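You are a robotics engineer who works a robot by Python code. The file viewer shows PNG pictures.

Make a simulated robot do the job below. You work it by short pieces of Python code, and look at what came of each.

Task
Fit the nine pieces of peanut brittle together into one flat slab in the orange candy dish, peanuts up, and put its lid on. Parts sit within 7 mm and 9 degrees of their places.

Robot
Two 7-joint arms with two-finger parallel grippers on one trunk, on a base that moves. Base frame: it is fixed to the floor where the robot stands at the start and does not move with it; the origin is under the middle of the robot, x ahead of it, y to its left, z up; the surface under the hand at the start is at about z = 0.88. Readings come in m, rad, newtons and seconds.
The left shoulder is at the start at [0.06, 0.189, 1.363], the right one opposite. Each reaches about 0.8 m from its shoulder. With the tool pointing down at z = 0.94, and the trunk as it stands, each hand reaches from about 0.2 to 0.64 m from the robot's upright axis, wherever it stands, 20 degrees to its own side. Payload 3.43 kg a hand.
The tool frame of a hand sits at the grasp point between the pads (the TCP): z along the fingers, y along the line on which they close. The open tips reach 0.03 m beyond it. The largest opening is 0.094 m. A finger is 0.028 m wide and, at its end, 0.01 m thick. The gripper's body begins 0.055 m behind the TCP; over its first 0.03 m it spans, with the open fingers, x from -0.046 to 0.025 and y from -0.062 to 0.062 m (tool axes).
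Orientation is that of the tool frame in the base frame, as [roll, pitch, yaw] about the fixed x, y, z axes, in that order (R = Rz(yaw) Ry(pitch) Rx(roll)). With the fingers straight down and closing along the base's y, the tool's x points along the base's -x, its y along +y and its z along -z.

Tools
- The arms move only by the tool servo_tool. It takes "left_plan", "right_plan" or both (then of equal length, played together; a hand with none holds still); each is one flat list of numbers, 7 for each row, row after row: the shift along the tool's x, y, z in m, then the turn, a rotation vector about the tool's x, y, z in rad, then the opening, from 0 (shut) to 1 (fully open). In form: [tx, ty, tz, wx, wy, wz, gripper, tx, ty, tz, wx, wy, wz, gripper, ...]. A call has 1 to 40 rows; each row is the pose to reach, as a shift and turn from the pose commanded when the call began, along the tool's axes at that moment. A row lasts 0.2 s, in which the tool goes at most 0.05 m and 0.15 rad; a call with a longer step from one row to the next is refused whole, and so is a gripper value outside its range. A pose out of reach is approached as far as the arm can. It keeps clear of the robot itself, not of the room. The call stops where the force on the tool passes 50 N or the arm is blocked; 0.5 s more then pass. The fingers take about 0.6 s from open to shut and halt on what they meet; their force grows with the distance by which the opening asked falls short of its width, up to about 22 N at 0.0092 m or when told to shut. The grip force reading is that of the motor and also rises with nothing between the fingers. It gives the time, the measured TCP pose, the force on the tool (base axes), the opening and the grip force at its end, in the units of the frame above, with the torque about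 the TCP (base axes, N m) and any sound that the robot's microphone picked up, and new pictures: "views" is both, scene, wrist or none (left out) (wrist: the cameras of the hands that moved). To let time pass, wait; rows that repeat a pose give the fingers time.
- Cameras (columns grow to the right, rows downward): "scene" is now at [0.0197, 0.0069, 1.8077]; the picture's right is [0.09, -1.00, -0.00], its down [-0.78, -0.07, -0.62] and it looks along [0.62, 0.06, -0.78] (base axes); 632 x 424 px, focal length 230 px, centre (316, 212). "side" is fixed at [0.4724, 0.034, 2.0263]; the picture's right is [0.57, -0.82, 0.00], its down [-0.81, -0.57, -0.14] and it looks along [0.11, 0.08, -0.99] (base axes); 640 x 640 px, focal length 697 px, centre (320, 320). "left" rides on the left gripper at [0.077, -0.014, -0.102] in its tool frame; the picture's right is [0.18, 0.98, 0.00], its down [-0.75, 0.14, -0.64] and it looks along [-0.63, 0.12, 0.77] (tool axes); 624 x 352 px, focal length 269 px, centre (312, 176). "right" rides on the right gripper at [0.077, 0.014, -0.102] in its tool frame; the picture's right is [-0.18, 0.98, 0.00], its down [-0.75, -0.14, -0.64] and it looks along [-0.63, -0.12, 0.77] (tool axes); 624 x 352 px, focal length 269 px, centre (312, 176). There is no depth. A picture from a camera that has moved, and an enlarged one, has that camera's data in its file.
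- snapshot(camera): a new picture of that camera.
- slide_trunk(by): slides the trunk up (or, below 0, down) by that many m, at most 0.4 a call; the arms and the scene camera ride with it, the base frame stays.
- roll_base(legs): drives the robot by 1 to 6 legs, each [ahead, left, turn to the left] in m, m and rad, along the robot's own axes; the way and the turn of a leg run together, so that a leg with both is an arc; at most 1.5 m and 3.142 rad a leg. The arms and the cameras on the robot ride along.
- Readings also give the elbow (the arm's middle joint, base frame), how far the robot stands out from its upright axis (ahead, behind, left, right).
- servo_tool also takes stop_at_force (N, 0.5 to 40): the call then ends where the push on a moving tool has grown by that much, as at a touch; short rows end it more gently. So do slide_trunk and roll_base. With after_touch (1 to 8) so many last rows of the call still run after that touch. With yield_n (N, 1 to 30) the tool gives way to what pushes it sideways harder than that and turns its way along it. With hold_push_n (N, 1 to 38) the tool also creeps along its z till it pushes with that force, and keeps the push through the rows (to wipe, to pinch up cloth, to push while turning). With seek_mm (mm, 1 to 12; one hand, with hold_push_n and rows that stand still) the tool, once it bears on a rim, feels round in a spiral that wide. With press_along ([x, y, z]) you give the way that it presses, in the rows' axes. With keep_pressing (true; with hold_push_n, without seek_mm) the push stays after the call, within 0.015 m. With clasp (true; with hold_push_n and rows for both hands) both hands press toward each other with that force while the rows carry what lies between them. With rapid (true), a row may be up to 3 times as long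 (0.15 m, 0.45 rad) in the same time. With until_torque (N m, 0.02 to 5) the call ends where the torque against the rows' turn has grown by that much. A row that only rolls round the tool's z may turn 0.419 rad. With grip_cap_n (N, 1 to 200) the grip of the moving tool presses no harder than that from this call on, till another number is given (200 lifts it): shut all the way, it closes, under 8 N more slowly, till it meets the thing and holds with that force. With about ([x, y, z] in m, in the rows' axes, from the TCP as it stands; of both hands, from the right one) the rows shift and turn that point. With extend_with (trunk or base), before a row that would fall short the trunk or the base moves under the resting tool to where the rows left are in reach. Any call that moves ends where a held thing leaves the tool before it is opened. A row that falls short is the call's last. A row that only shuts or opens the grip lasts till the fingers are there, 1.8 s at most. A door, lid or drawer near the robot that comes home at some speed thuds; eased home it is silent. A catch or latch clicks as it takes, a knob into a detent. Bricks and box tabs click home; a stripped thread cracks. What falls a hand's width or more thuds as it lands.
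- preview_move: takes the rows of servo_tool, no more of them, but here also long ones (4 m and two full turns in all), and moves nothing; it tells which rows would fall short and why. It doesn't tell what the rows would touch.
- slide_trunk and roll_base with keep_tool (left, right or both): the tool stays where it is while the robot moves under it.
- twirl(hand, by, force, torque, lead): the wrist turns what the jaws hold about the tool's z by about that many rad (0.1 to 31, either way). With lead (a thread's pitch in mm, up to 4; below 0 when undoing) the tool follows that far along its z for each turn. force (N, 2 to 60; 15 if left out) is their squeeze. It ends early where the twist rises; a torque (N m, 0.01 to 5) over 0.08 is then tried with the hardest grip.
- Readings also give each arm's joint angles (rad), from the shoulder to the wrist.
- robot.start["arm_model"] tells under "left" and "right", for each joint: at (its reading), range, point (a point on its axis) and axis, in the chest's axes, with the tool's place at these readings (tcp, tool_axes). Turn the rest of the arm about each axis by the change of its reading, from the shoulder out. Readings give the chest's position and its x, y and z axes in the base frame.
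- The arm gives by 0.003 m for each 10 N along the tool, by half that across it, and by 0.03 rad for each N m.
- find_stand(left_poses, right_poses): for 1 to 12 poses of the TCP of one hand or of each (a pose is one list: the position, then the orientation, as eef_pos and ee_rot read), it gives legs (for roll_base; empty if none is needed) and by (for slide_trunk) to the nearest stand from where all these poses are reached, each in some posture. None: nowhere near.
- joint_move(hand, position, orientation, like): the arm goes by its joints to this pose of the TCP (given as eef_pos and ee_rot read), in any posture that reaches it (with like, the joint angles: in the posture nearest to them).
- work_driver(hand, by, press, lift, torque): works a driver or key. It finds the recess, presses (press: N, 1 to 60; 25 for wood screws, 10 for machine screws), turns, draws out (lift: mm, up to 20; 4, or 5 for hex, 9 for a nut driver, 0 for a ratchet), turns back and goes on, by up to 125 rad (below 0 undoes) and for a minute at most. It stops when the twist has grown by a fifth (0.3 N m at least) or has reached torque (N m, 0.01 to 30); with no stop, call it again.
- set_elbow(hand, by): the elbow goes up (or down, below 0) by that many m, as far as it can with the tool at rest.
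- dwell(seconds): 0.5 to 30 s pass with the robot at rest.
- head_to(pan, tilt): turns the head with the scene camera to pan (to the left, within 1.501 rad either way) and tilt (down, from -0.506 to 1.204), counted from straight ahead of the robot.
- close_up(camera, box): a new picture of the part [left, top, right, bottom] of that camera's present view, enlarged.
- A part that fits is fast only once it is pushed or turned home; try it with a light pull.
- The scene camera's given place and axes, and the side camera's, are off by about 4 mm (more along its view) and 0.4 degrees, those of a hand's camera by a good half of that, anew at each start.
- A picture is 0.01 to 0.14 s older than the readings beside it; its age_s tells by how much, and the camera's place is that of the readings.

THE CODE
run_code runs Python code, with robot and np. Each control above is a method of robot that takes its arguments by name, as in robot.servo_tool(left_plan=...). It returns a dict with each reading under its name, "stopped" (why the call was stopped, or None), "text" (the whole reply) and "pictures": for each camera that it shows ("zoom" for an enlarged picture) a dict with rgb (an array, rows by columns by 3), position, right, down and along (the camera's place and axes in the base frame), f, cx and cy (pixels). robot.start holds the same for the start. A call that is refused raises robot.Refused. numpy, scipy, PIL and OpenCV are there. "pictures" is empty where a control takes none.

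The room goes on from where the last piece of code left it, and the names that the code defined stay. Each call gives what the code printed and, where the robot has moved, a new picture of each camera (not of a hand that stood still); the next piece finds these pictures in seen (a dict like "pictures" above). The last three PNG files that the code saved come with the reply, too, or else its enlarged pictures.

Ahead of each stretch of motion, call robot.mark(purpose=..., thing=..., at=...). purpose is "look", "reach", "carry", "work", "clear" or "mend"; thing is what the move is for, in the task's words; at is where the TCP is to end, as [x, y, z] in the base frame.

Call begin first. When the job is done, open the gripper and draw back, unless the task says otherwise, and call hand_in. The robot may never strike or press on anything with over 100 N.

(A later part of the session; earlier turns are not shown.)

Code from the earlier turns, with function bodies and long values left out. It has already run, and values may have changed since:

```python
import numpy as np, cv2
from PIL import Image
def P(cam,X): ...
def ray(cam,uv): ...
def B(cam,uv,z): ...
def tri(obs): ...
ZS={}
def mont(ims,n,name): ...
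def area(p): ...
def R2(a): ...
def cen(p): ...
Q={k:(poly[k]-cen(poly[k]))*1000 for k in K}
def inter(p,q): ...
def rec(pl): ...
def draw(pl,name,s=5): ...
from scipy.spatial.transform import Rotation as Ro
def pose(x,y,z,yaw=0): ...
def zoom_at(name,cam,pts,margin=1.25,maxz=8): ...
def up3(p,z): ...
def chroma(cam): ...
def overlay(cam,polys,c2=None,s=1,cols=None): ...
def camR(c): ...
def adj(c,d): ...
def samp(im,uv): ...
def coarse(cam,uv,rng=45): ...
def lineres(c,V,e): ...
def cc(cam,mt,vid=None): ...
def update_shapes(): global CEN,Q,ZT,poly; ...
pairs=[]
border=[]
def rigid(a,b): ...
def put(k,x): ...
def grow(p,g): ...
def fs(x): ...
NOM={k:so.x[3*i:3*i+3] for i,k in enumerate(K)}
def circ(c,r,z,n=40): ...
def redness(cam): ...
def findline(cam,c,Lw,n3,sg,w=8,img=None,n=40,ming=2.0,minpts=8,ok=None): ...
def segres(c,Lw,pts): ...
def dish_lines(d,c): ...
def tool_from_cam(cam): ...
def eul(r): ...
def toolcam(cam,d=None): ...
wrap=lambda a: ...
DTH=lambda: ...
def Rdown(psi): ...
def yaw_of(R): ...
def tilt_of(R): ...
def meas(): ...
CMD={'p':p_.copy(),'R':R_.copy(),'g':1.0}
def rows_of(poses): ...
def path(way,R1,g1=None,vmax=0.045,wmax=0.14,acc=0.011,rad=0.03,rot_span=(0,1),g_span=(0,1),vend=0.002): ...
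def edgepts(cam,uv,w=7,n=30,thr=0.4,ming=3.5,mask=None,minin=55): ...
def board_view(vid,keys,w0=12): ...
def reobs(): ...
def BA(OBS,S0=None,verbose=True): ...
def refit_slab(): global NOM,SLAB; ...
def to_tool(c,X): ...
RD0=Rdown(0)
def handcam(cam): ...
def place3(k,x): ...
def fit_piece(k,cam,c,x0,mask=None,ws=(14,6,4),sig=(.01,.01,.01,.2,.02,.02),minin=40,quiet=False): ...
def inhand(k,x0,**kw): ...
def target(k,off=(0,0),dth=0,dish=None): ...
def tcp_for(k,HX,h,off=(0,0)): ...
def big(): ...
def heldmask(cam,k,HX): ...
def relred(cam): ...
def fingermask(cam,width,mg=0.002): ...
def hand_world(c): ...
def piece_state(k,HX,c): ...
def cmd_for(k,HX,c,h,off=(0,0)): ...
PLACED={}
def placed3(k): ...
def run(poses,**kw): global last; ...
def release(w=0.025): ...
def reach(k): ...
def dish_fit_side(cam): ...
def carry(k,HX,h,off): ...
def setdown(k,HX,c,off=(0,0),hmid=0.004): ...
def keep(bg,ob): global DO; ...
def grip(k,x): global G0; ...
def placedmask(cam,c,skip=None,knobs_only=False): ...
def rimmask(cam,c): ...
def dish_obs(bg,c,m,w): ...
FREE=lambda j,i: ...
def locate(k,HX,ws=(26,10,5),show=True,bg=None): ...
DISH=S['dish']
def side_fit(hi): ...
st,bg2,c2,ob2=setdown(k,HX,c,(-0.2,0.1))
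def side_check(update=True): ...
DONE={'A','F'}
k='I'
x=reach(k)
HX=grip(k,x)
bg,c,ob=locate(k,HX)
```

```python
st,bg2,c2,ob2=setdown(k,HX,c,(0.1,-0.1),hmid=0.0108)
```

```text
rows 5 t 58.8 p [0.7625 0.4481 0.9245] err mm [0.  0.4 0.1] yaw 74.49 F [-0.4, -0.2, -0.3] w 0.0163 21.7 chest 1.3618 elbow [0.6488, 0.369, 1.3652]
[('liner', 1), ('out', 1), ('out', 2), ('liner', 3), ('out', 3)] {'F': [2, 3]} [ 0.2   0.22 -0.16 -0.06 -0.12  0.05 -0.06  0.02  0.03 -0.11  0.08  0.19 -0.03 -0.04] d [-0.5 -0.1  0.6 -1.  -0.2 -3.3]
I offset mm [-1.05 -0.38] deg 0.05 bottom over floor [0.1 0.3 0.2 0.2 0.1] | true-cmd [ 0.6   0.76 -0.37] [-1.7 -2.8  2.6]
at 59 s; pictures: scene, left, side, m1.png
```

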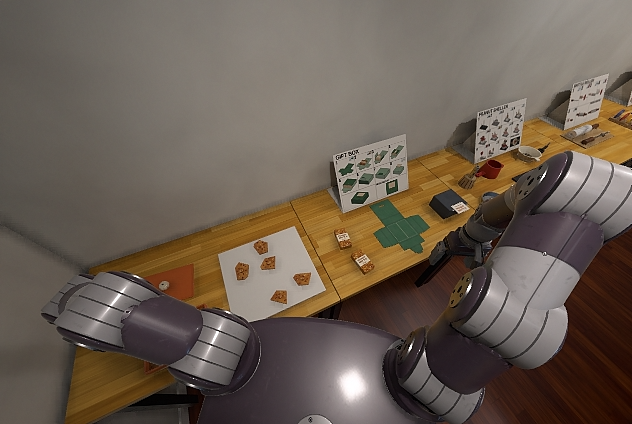

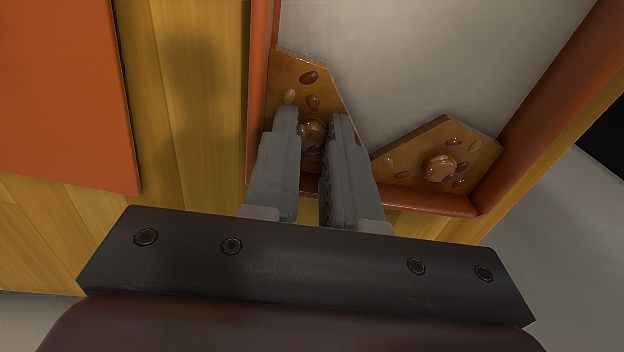

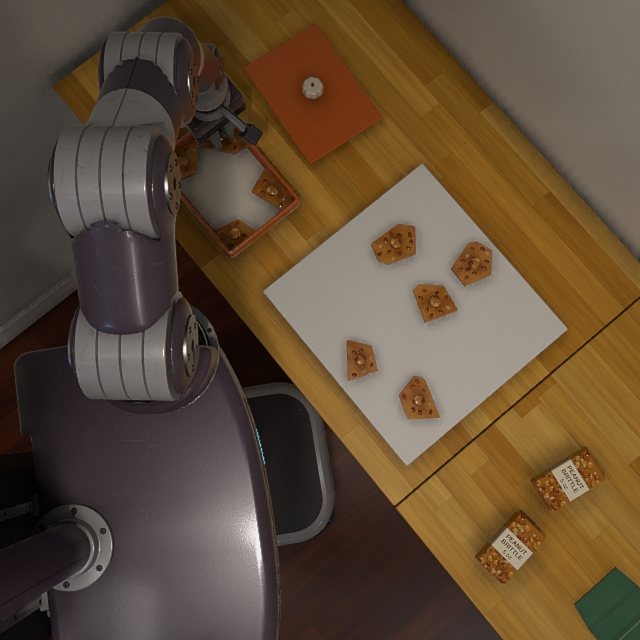

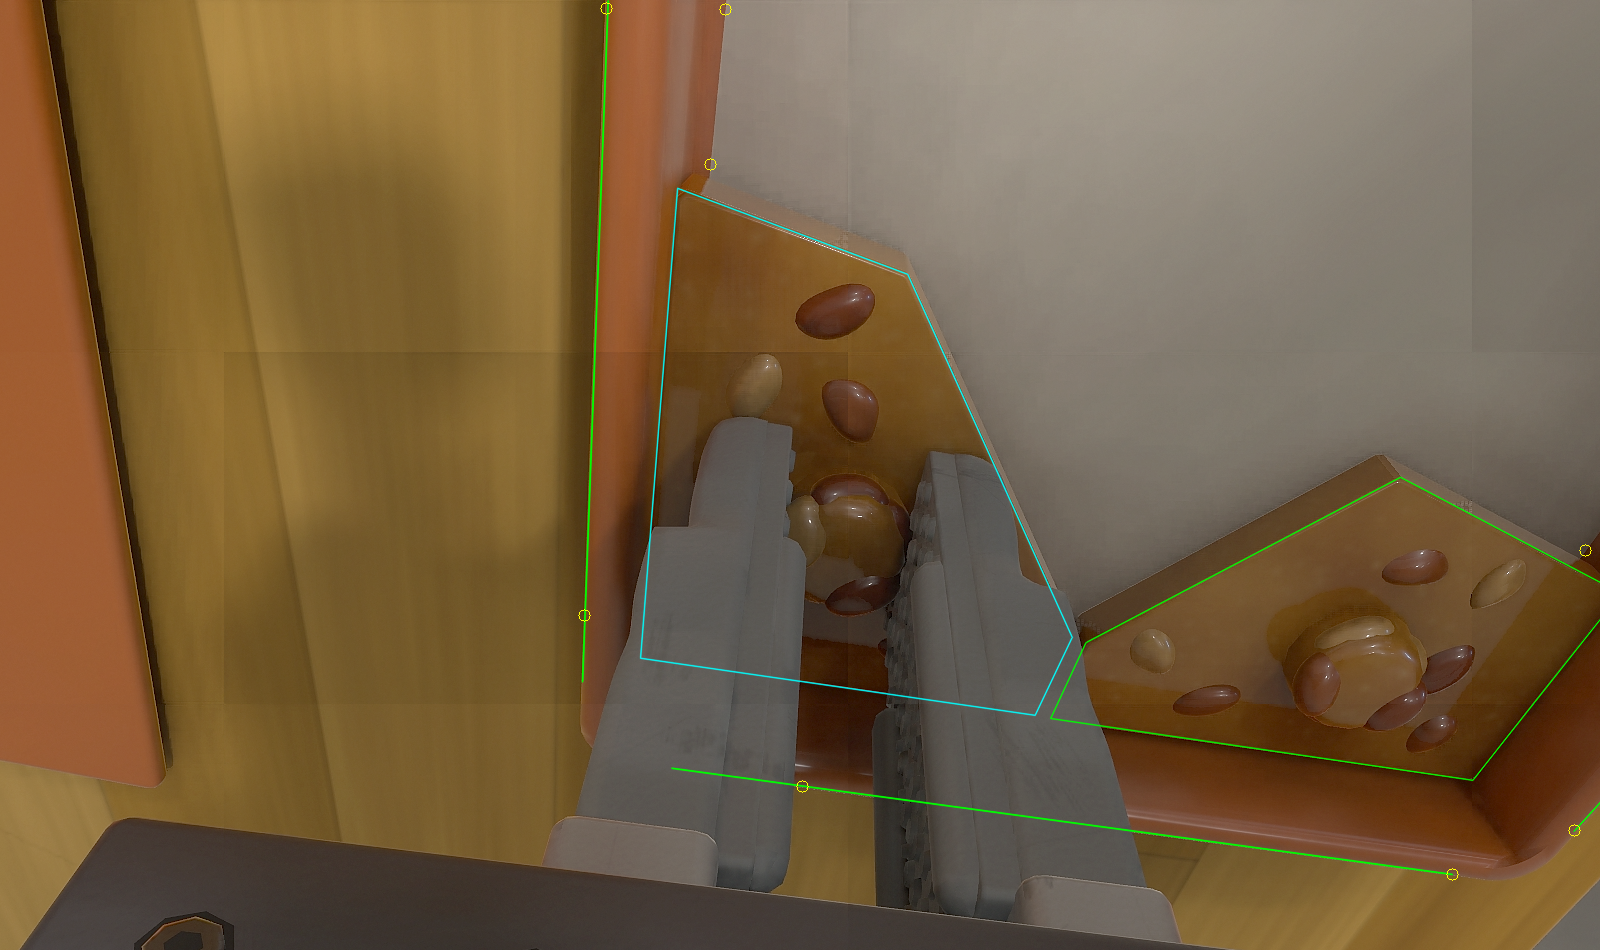

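```python
def slide(dx,dy,dz=0):
    d=np.r_[R2(DISH[2]+np.pi)@[dx,dy],dz]/1000
    run([(CMD['p']+d,CMD['R'],0.0)],stop_at_force=3)
    bg2,c2,ob2=locate(k,HX,show=False);return piece_state(k,HX,c2)
st=slide(1.0,0.1)
```

```text
rows 1 t 59.4 p [0.7629 0.4487 0.9243] err mm [ 0.2 -0.  -0.1] yaw 74.42 F [1.5, -0.4, -0.5] w 0.0163 22.1 chest 1.3618 elbow [0.6485, 0.371, 1.3631]
[('liner', 1), ('out', 1), ('out', 2), ('liner', 3), ('out', 3)] {'F': [2, 3]} [ 0.22  0.22 -0.13 -0.08 -0.14  0.06 -0.04  0.    0.02 -0.1   0.1   0.15 -0.02 -0.04] d [-0.4  0.3  0.8 -1.6  0.2 -3.4]
I offset mm [ 0.01 -0.41] deg 0.0 bottom over floor [-0.1  0.2  0.2  0.1 -0.1] | true-cmd [ 0.7   0.81 -0.44] [-2.2 -4.1  1.7]
at 59 s; pictures: scene, side, 293_zoom.png, 294_zoom.png, 295_zoom.png
```

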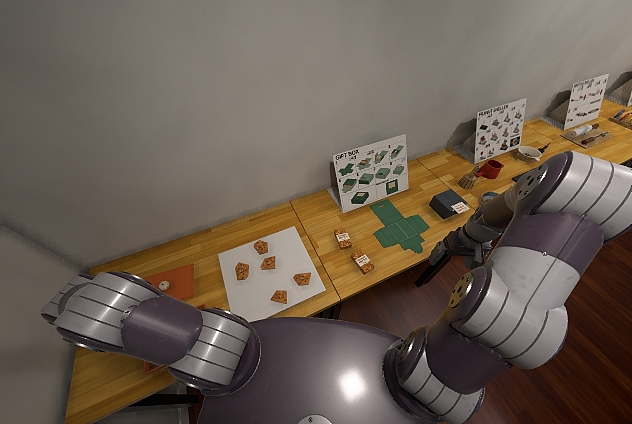

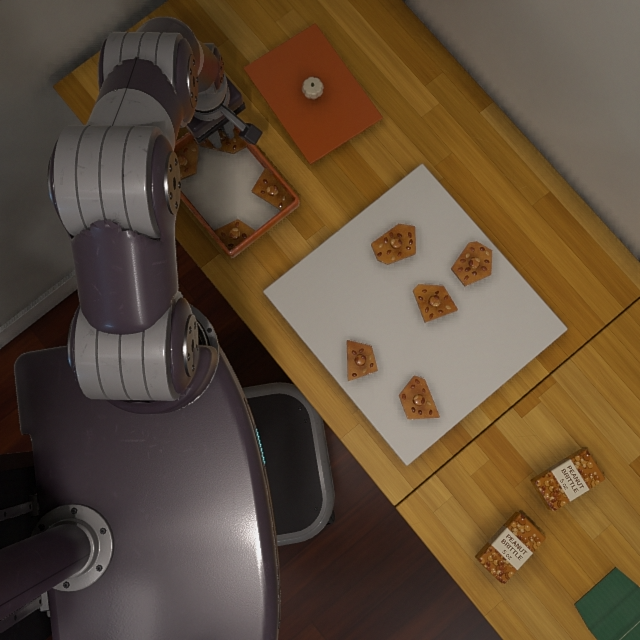

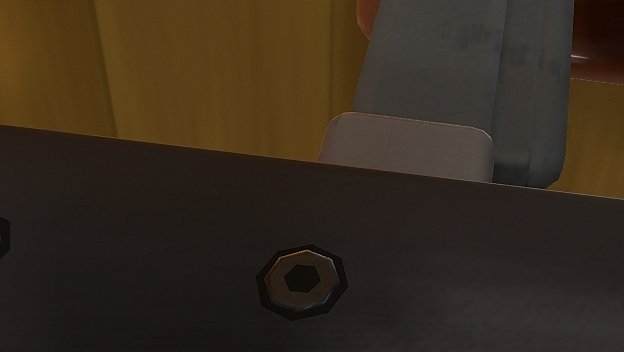

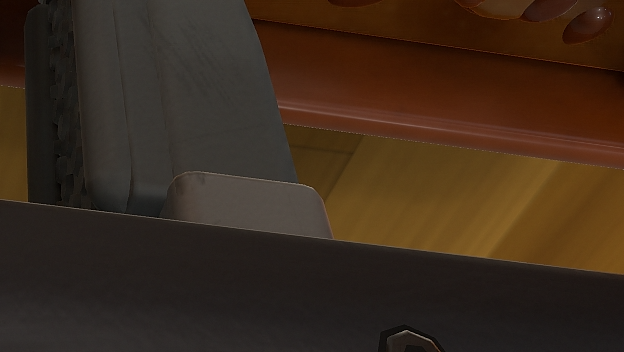

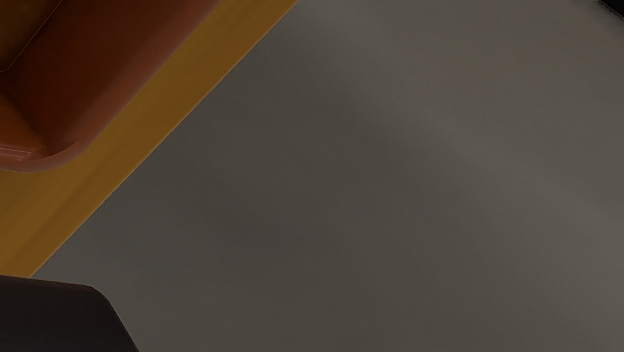

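```python
PLACED[k]=st
TRANS=np.array([0,0.00055,-0.0002])
def cmd_for(k,HX,c,h,off=(0,0),trans=None):
    pw,Rw=hand_world(c);pw=pw-(TRANS if trans is None else trans);tp,psi=tcp_for(k,HX,h,off)
    return CMD['p']+tp-pw,Ro.from_rotvec([0,0,wrap(psi-yaw_of(Rw@RD0))]).as_matrix()@CMD['R']
BIAS=np.array([0.0003,0.001,-0.0002])
release(0.024);k='G';x=reach(k);hi,res=side_check()
```

```text
rows 1 t 60.0 p [0.7623 0.4487 0.9244] err mm [-0.3 -0.  -0. ] yaw 74.42 F [-0.1, 0.8, 0.1] w 0.0236 0.1 chest 1.3618 elbow [0.6485, 0.371, 1.3631]
rows 25 t 66.0 p [ 0.5862 -0.0759  0.9318] err mm [1.2 0.7 2.1] yaw -51.99 F [-0.5, -0.3, 0.0] w 0.0326 0.0 chest 1.3608 elbow [0.543, 0.0093, 1.3914]
G edges [1, 3, 4] xyz [ -0.49   0.44 -30.7 ] ang [51.97 -0.   -0.  ] sd [0.2  0.15 0.43] [0.18 0.22 0.23] maxres 0.01
dish moved mm,mrad [-0.13  0.07 -1.2 ] 2
A side offset [-0.5   0.25] 0.06 | had [-0.5   0.12]
F side offset [-0.74  0.28] 0.12 | had [-0.83  0.26]
E side offset [-0.22  0.53] -0.28 | had [-0.53 -0.16]
I side offset [-0.36 -0.34] -0.18 | had [ 0.01 -0.41]
at 66 s; pictures: scene, left, side, m2.png, m3.png
```

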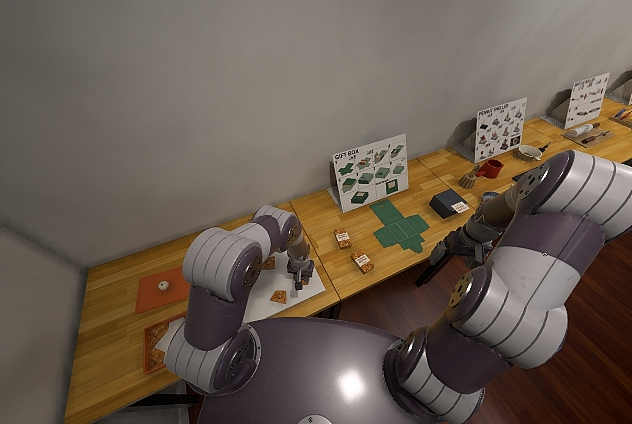

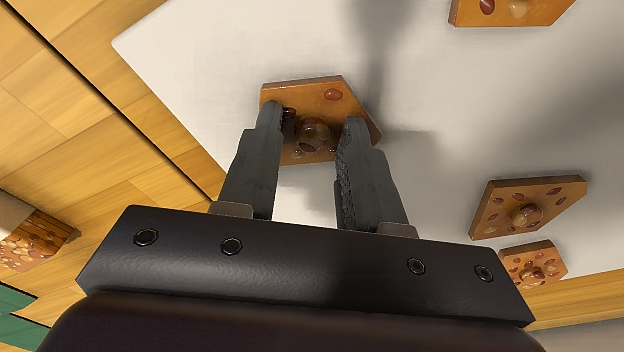

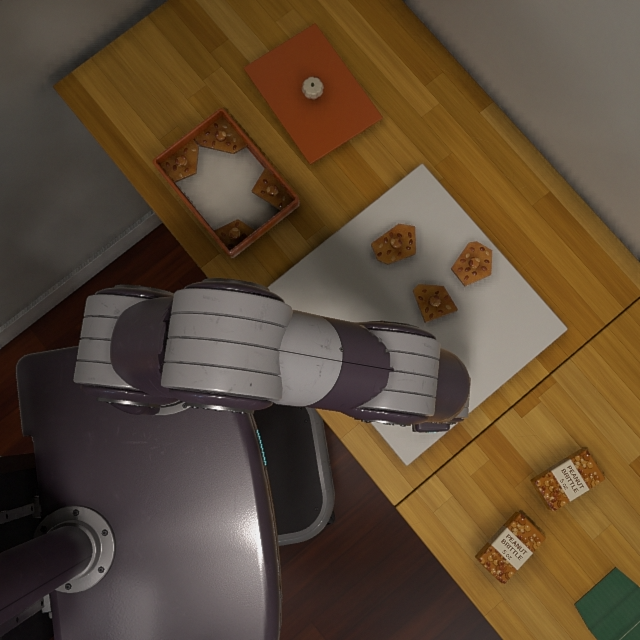

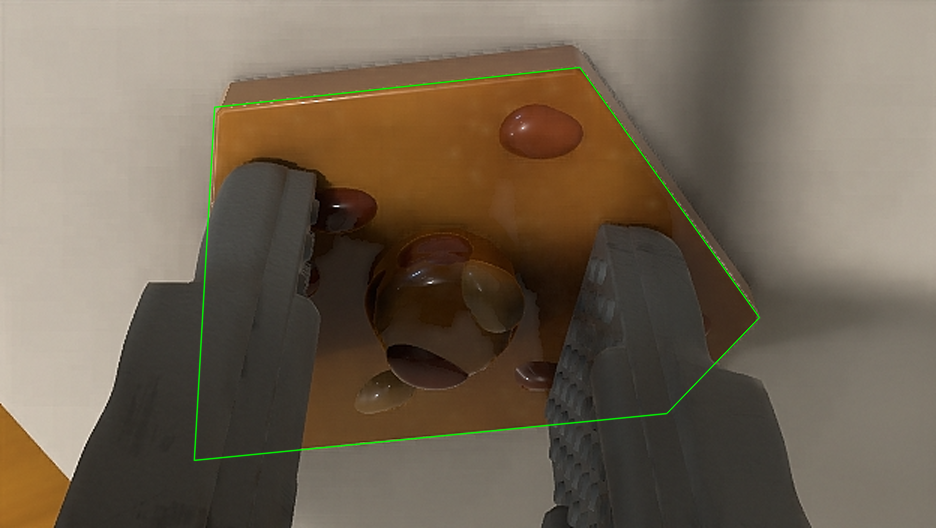

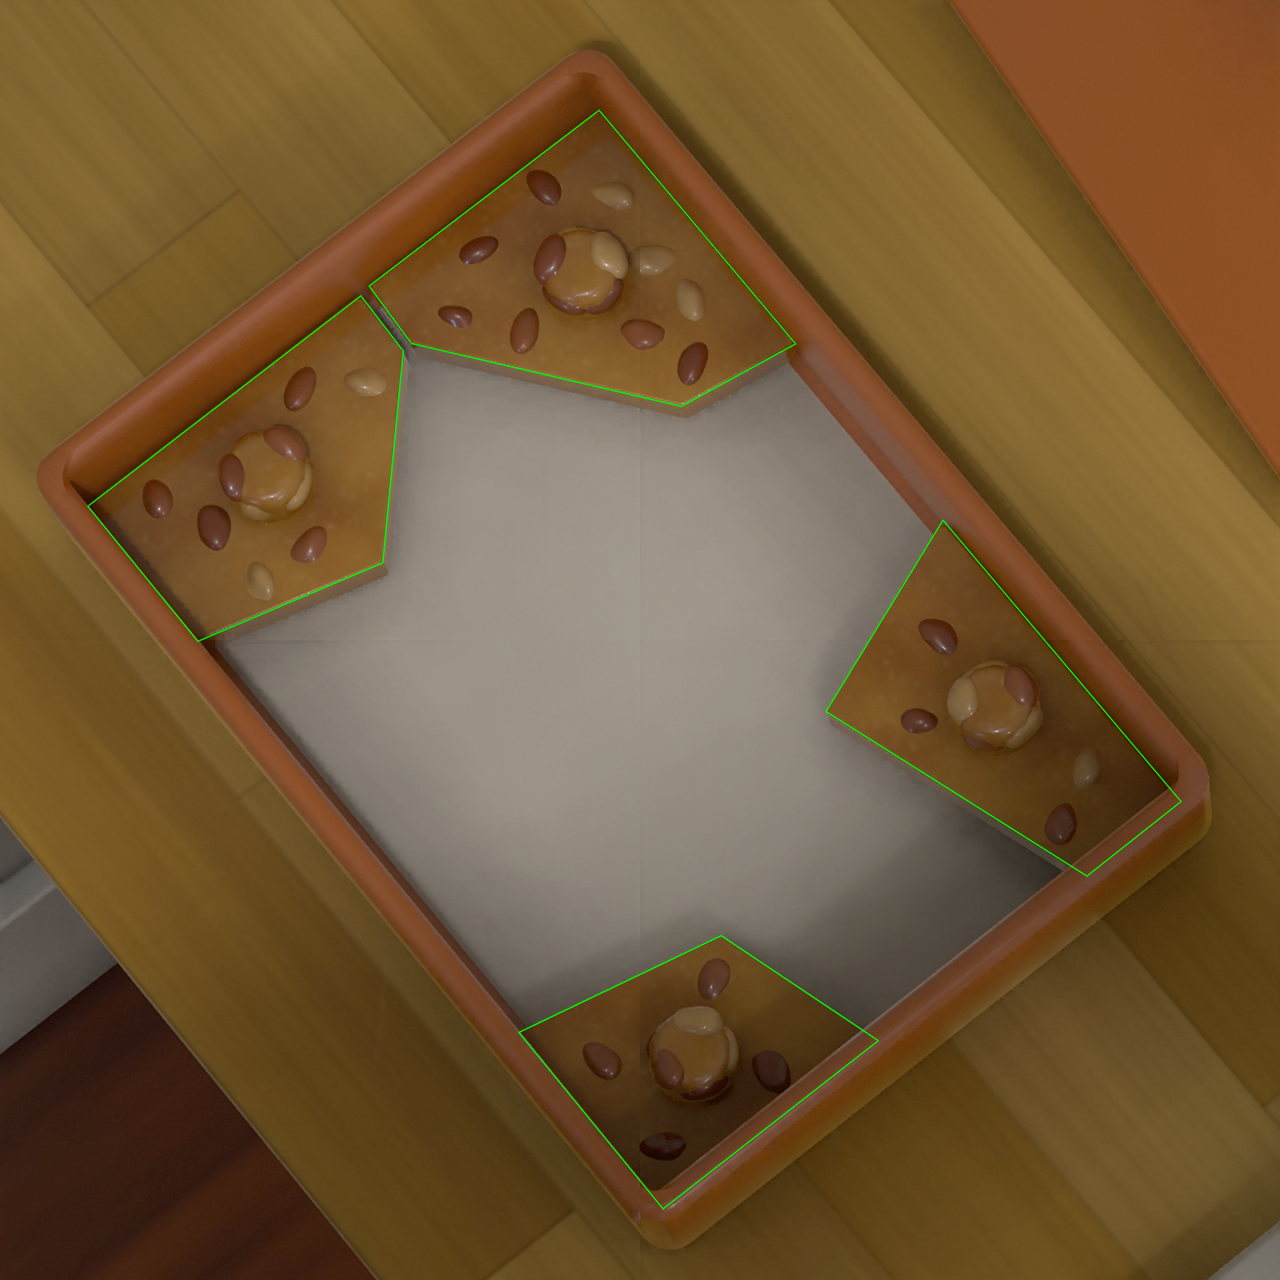

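```python
DISH=DISH+np.r_[-0.00013,0.00007,-0.0012,np.zeros(7)];PLACED.update(side_fit(hi))
ZS['dish0']=ZS['dish'];ZS['dish']=robot.close_up(camera='side',box=[148,102,308,262])['pictures']['zoom']
def gaps(k,x):
    p=put(k,x);out={}
    for a,i,b,j in pairs:
        if b==k: a,i,b,j=b,j,a,i
        if a==k and b in PLACED:
            q=put(b,PLACED[b]);e=q[(j+1)%len(q)]-q[j];n=np.array([-e[1],e[0]])/np.linalg.norm(e)
            out[b]=[round(float((v-q[j])@n),1) for v in (p[i],p[(i+1)%len(p)])]
    for a,i,s in border:
        if a==k: out['w%d'%s]=[round(float([v[0]+DISH[3]*500,DISH[3]*500-v[0],v[1]+DISH[4]*500,DISH[4]*500-v[1]][s]),1) for v in (p[i],p[(i+1)%len(p)])]
    return out
print(gaps(k,NOM[k]))
HX=grip(k,x);carry(k,HX,0.0135,(4,1));bg,c,ob=locate(k,HX);piece_state(k,HX,c)
```

```text
A side offset [-0.47  0.03] 0.12 | had [-0.5   0.12]
F side offset [-0.82  0.23] 0.2 | had [-0.83  0.26]
E side offset [-0.3  0.3] -0.21 | had [-0.22  0.53]
I side offset [-0.33 -0.35] -0.07 | had [-0.36 -0.34]
{'A': [1.5, 1.7], 'E': [2.3, 2.0], 'w0': [1.1, 0.9]}
rows 1 t 66.6 p [ 0.5861 -0.0754  0.9315] err mm [1.1 1.2 1.8] yaw -51.99 F [0.6, 0.0, 0.3] w 0.0172 21.3 chest 1.3608 elbow [0.5401, 0.0082, 1.3935]
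G edges [0, 1, 2, 3, 4] xyz [ -0.04  -0.02 -30.49] ang [52.38  0.12 -0.09] sd [0.12 0.06 0.2 ] [0.18 0.24 0.19] maxres 0.08
[[-20.0, -73.0, 52.0], [-10.0, -39.0, 52.0], [-3.0, -12.0, 49.0], [-0.0, -0.0, 31.0], [0.0, 0.0, 14.0], [0.0, 0.0, 4.0], [0.0, 0.0, 0.0]]
rows 17 t 71.0 p [0.6925 0.3276 0.9374] err mm [ 0.4  1.4 -0.4] yaw -16.1 F [-0.2, -0.2, -0.4] w 0.0172 21.8 chest 1.3608 elbow [0.6277, 0.3017, 1.4067]
[('out', 0), ('liner', 1), ('out', 1), ('out', 2), ('liner', 3)] {'F': [2, 3], 'E': [1, 2], 'I': [2, 3]} [-0.13  0.1   0.03  0.02 -0.13  0.11 -0.15 -0.06 -0.05 -0.01  0.11  0.12 -0.02 -0.09  0.12  0.06 -0.19 -0.02  0.13  0.12 -0.24  0.07] d [-0.  -0.8  0.1 -4.3  2.5 -1.7]
G offset mm [4.61 1.01] deg 0.11 bottom over floor [12.9 13.1 13.2 12.9 12.8] | true-cmd [ 0.33  1.71 -0.71] [-3.9 -4.   2. ]
at 71 s; pictures: scene, left, side, m2.png, m1.png
```

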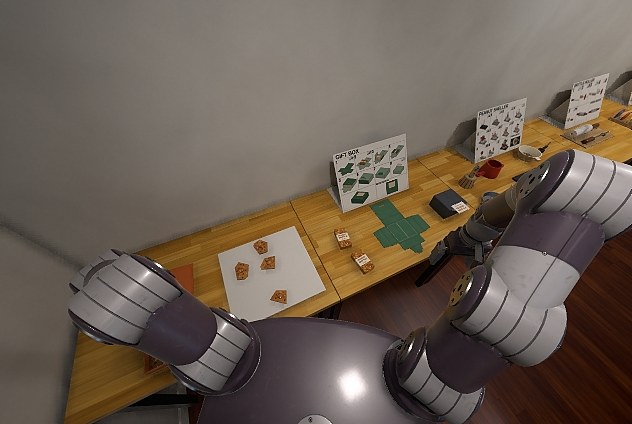

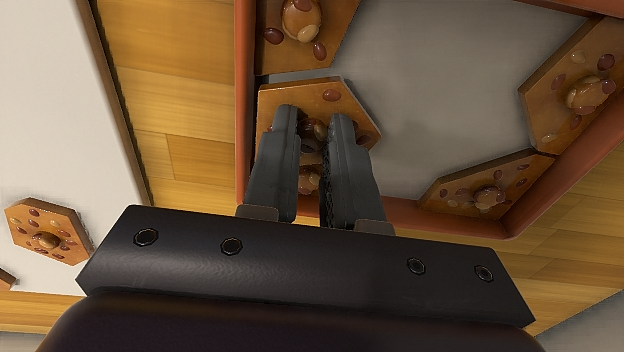

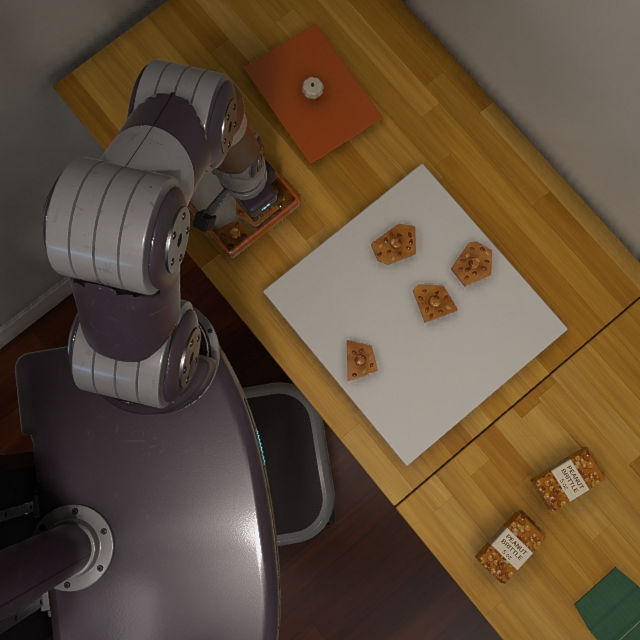

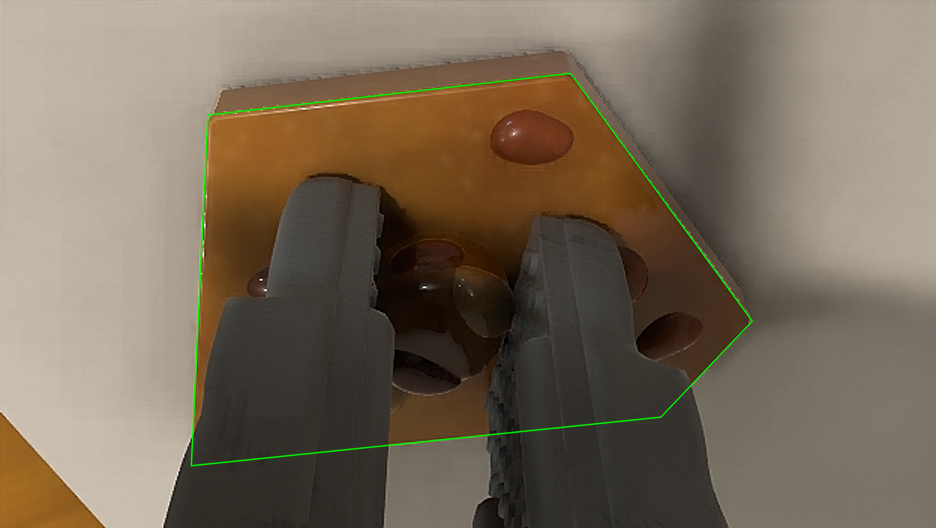

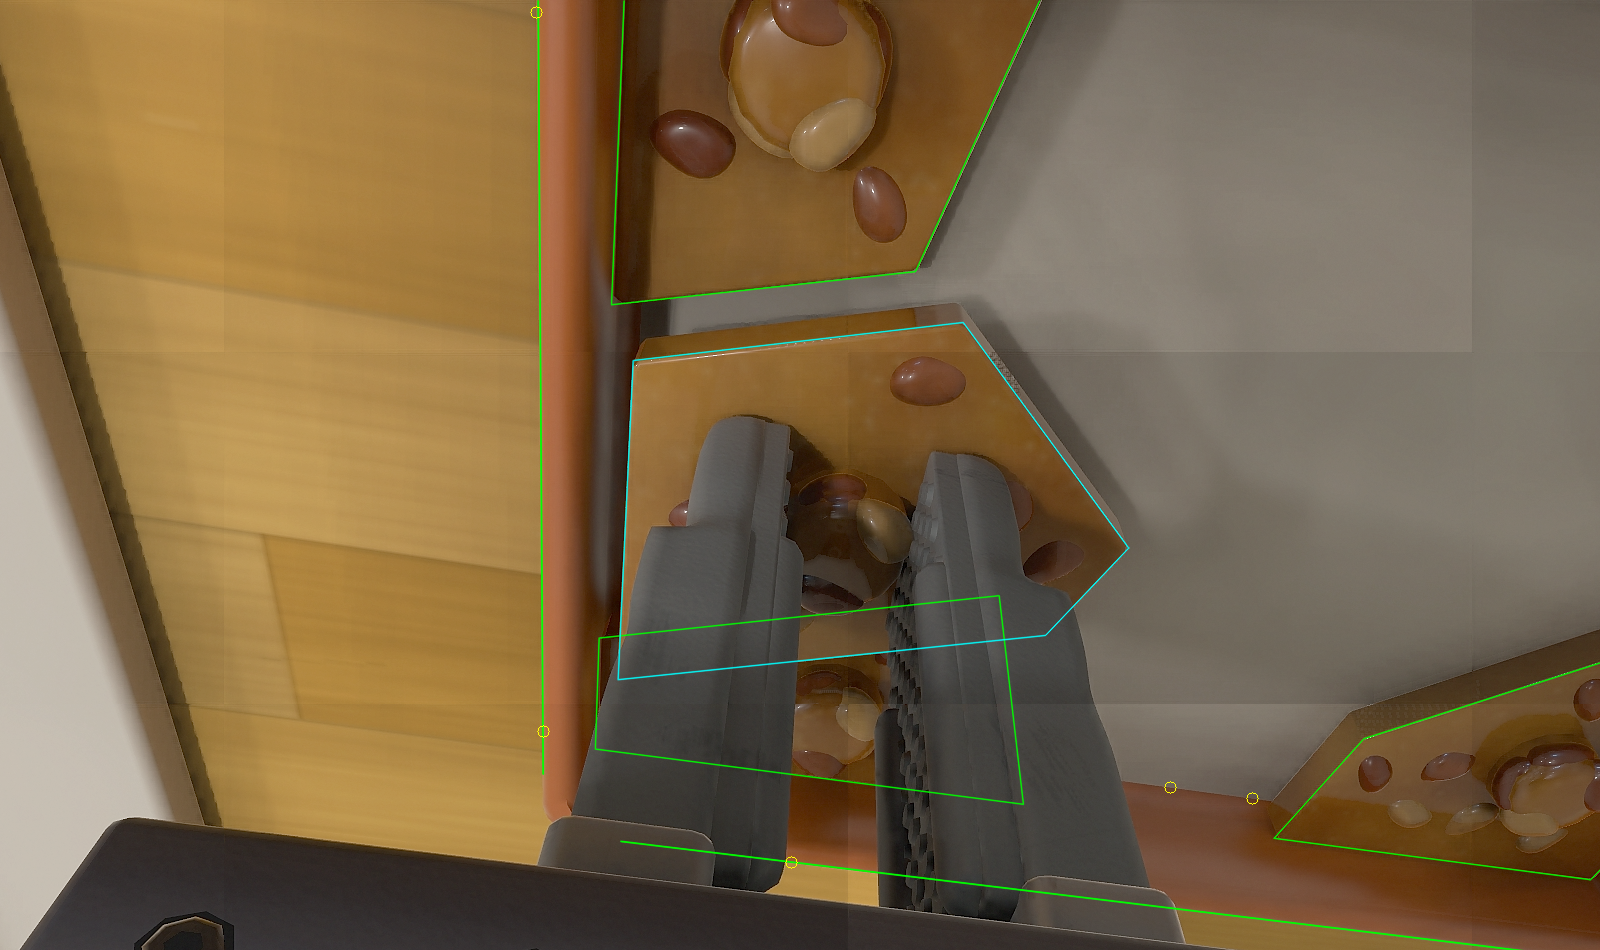

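```python
st,bg2,c2,ob2=setdown(k,HX,c,(-0.1,0.25),hmid=0.007);print(gaps(k,st))
```

```text
rows 5 t 72.3 p [0.6917 0.3226 0.9231] err mm [ 0.   0.7 -1.3] yaw -16.04 F [0.7, 1.1, 0.0] w 0.0172 22.3 chest 1.3608 elbow [0.6312, 0.2982, 1.3964]
[('out', 0), ('liner', 1), ('out', 2), ('liner', 3)] {'F': [2, 3], 'E': [1], 'I': [2, 3]} [-0.12  0.05  0.    0.03 -0.18 -0.07 -0.1  -0.06  0.12  0.08  0.04 -0.08  0.14  0.11  0.11  0.1  -0.2   0.2 ] d [ 0.5  0.2 -0.6 -3.7  1.5 -0.4]
G offset mm [-0.1   0.27] deg 0.09 bottom over floor [-0.3 -0.2  0.1 -0.2 -0.3] | true-cmd [ 0.23  1.35 -0.36] [-5.9 -2.5  3.5]
{'A': [1.8, 1.9], 'E': [2.0, 1.7], 'w0': [1.0, 0.8]}
at 72 s; pictures: scene, left, side, m1.png
```

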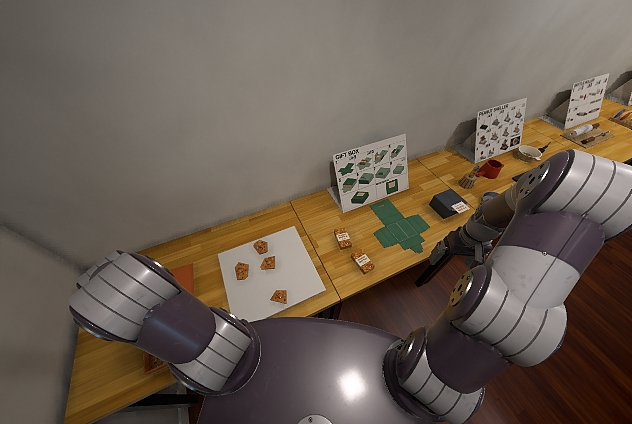

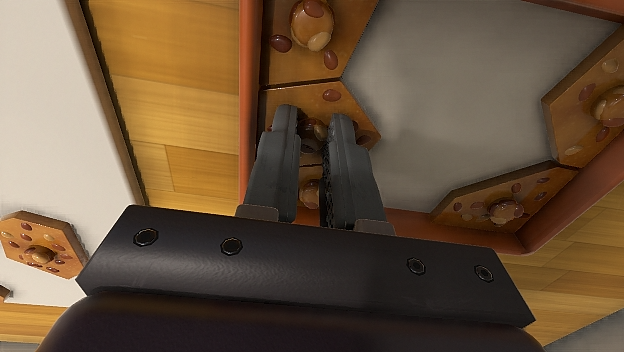

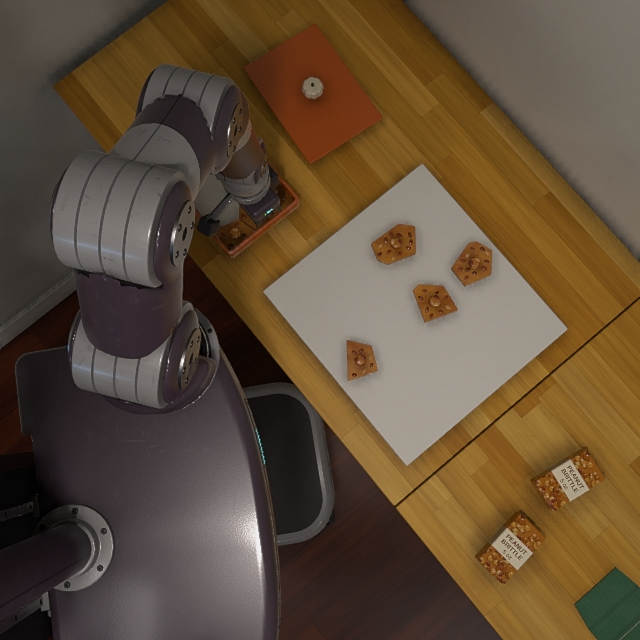

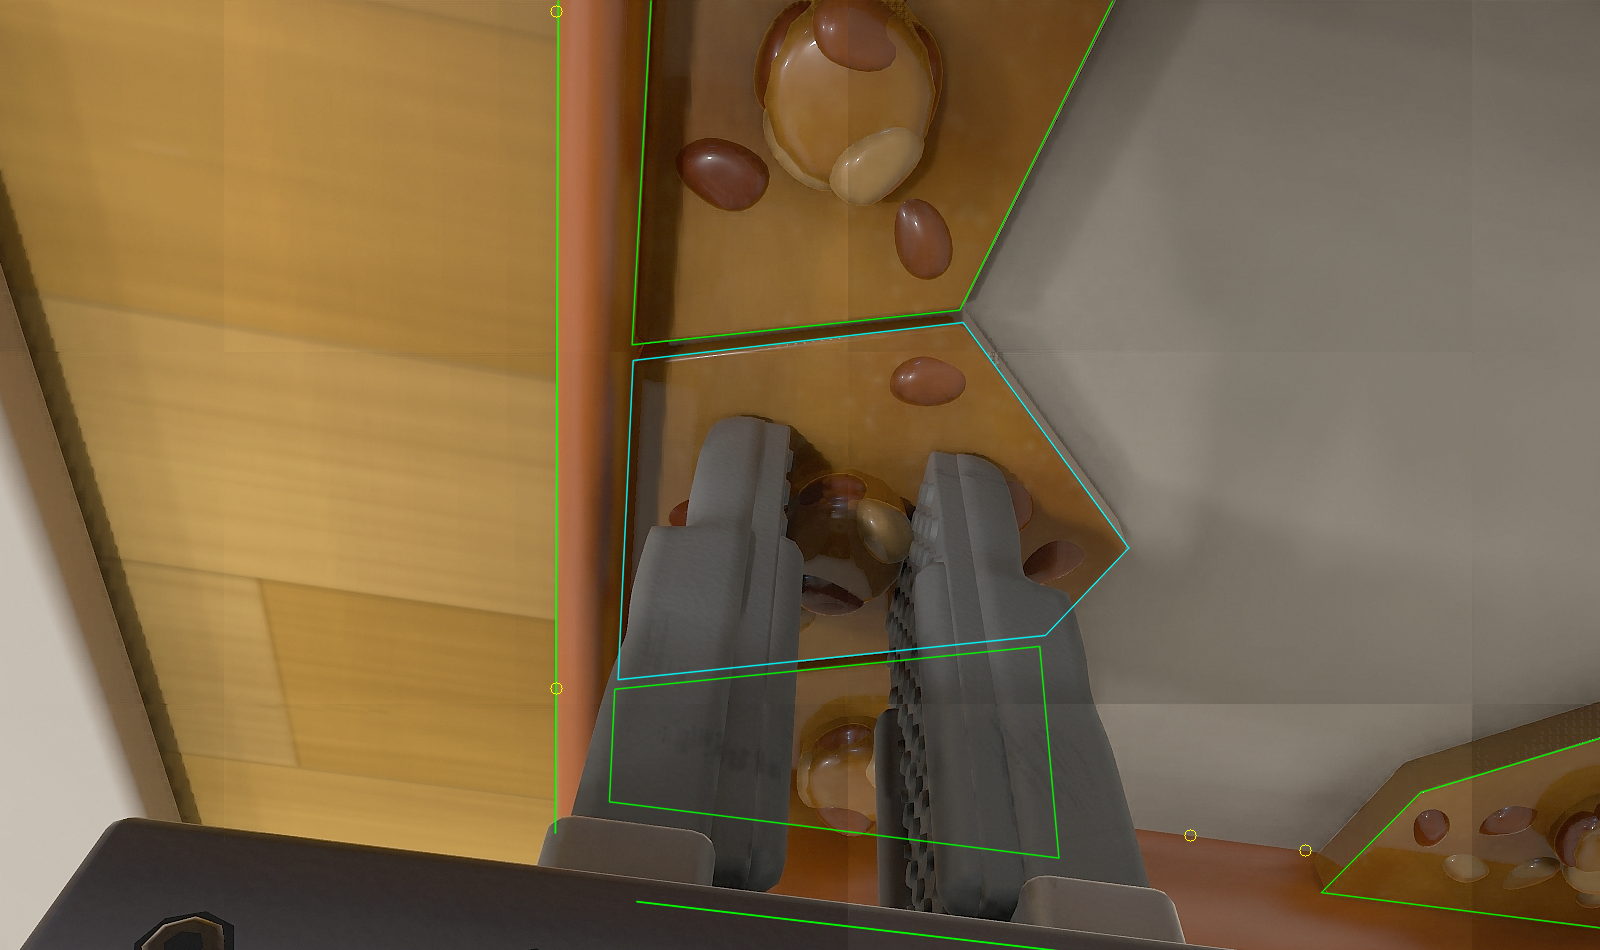

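```python
PLACED[k]=st;BB=np.array([0.0006,0.0,0.0002])
release(0.025);k='B';x=reach(k)
assert np.abs(x[:2]).max()<0.003 and -0.0335<x[2]<-0.0295
print(gaps(k,NOM[k]))
HX=grip(k,x);carry(k,HX,0.0135,(0,4));bg,c,ob=locate(k,HX);piece_state(k,HX,c)
```

```text
rows 1 t 72.9 p [0.6909 0.3233 0.9236] err mm [-0.8  1.4 -0.8] yaw -16.06 F [0.2, -0.7, 0.5] w 0.0251 0.0 chest 1.3608 elbow [0.6312, 0.2982, 1.3964]
rows 12 t 75.8 p [0.7783 0.0988 0.9314] err mm [0.7 0.5 1.3] yaw -54.72 F [0.2, 0.6, 0.2] w 0.0341 0.1 chest 1.3608 elbow [0.6586, 0.1375, 1.3761]
B edges [0, 2, 4, 5] xyz [  0.42   0.48 -31.56] ang [54.73  0.04  0.05] sd [0.12 0.08 0.28] [0.18 0.21 0.2 ] maxres 0.11
{'A': [2.2, 2.2], 'I': [1.5, 1.6], 'G': [1.9, 2.0], 'w2': [1.1, 0.9]}
rows 1 t 76.7 p [0.7784 0.0988 0.931 ] err mm [0.8 0.4 0.9] yaw -54.71 F [0.3, -0.7, 0.0] w 0.017 22.0 chest 1.3608 elbow [0.6586, 0.1375, 1.3761]
B edges [0, 2, 3, 4, 5] xyz [  0.46  -0.07 -31.08] ang [54.76  0.2  -0.07] sd [0.11 0.07 0.24] [0.19 0.26 0.2 ] maxres 0.16
[[12.0, -77.0, 52.0], [7.0, -42.0, 52.0], [2.0, -13.0, 49.0], [0.0, -0.0, 31.0], [0.0, 0.0, 15.0], [0.0, 0.0, 4.0], [0.0, 0.0, 0.0]]
rows 14 t 79.9 p [0.7331 0.3818 0.9383] err mm [ 0.5 -0.4 -0.1] yaw -15.63 F [-0.5, 0.1, 0.3] w 0.017 22.3 chest 1.3608 elbow [0.6366, 0.3327, 1.394]
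[('out', 0), ('out', 1), ('out', 2)] {'F': [2], 'I': [3], 'G': [4]} [-0.03  0.01  0.08  0.07  0.02 -0.01  0.04 -0.07 -0.31  0.04 -0.03 -0.06] d [ 0.9 -0.7  0.1 -1.7  0.1  0.5]
B offset mm [-0.5   3.76] deg -0.04 bottom over floor [13.  13.3 13.4 13.3 13.1 13. ] | true-cmd [ 0.29  0.51 -0.49] [-1.9 -3.1 -0.7]
at 80 s; pictures: scene, left, side, m2.png, m1.png
```

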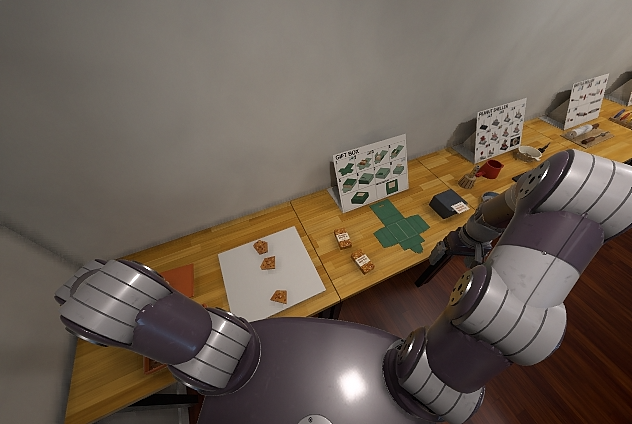

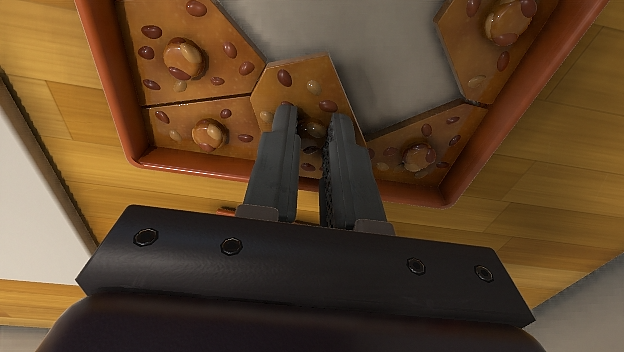

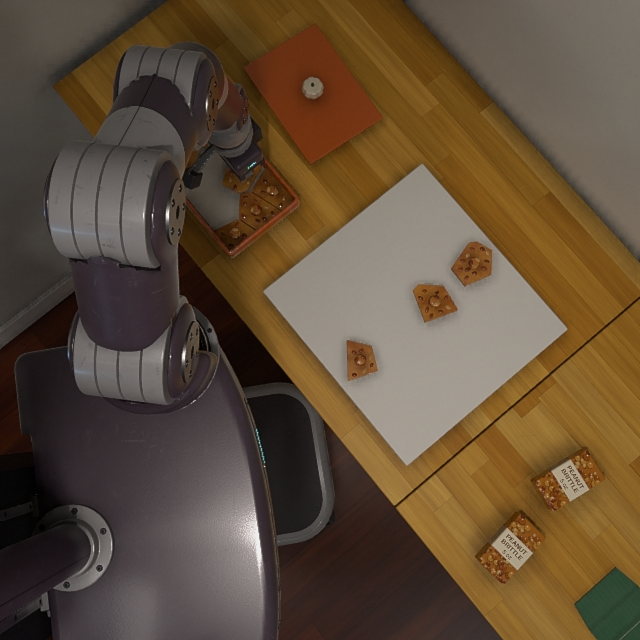

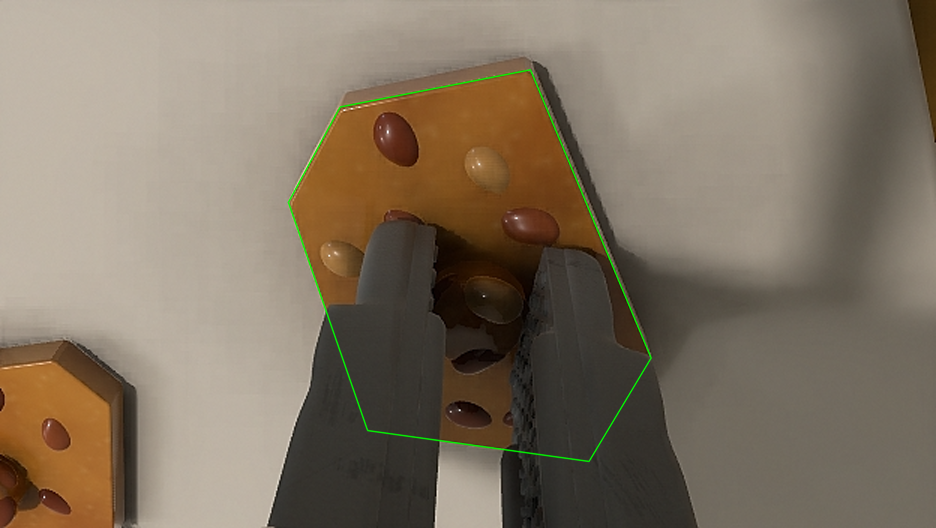

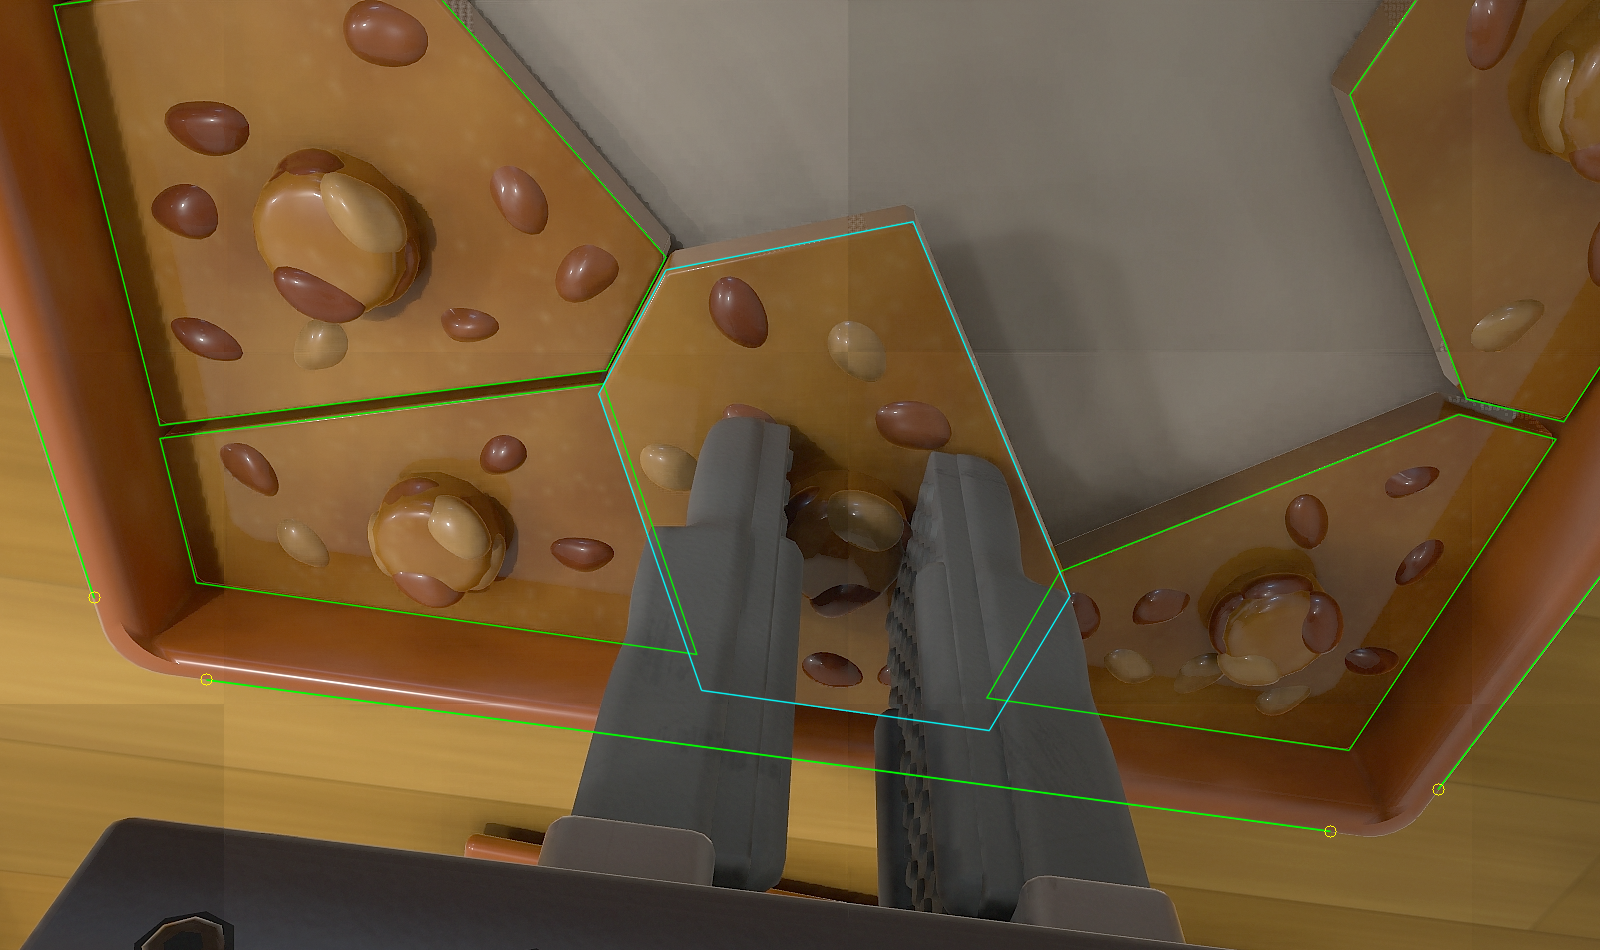

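```python
def cmd_for(k,HX,c,h,off=(0,0)):
    pw,Rw=hand_world(c);pw=pw-np.array([0.2,0.65,0.4])*(pw-CMD['p']-[0.0003,0.00105,-0.0003]);tp,psi=tcp_for(k,HX,h,off)
    return CMD['p']+tp-pw,Ro.from_rotvec([0,0,wrap(psi-yaw_of(Rw@RD0))]).as_matrix()@CMD['R']
st,bg2,c2,ob2=setdown(k,HX,c,(-0.25,0.0),hmid=0.009);print(gaps(k,st))
```

```text
rows 5 t 81.2 p [0.7375 0.3825 0.925 ] err mm [1.2 1.4 0.1] yaw -15.76 F [-0.3, 0.1, -0.6] w 0.017 22.5 chest 1.3608 elbow [0.6386, 0.3313, 1.3818]
[('out', 0), ('out', 1), ('out', 2)] {'A': [2], 'F': [2], 'I': [3], 'G': [0, 4]} [-0.02  0.01  0.06  0.05  0.07 -0.05  0.03 -0.11  0.05 -0.07 -0.33  0.05  0.    0.03  0.   -0.02] d [-0.5 -0.9 -0.2 -2.2  0.7 -1.4]
B offset mm [-0.03 -0.22] deg -0.06 bottom over floor [-0.1  0.1  0.2  0.1 -0.1 -0.1] | true-cmd [ 0.52  1.09 -0.09] [-2.5 -1.4 -1.8]
{'A': [2.0, 2.1], 'I': [1.5, 1.6], 'G': [2.0, 2.1], 'w2': [0.8, 0.7]}
at 81 s; pictures: scene, left, side, m1.png
```

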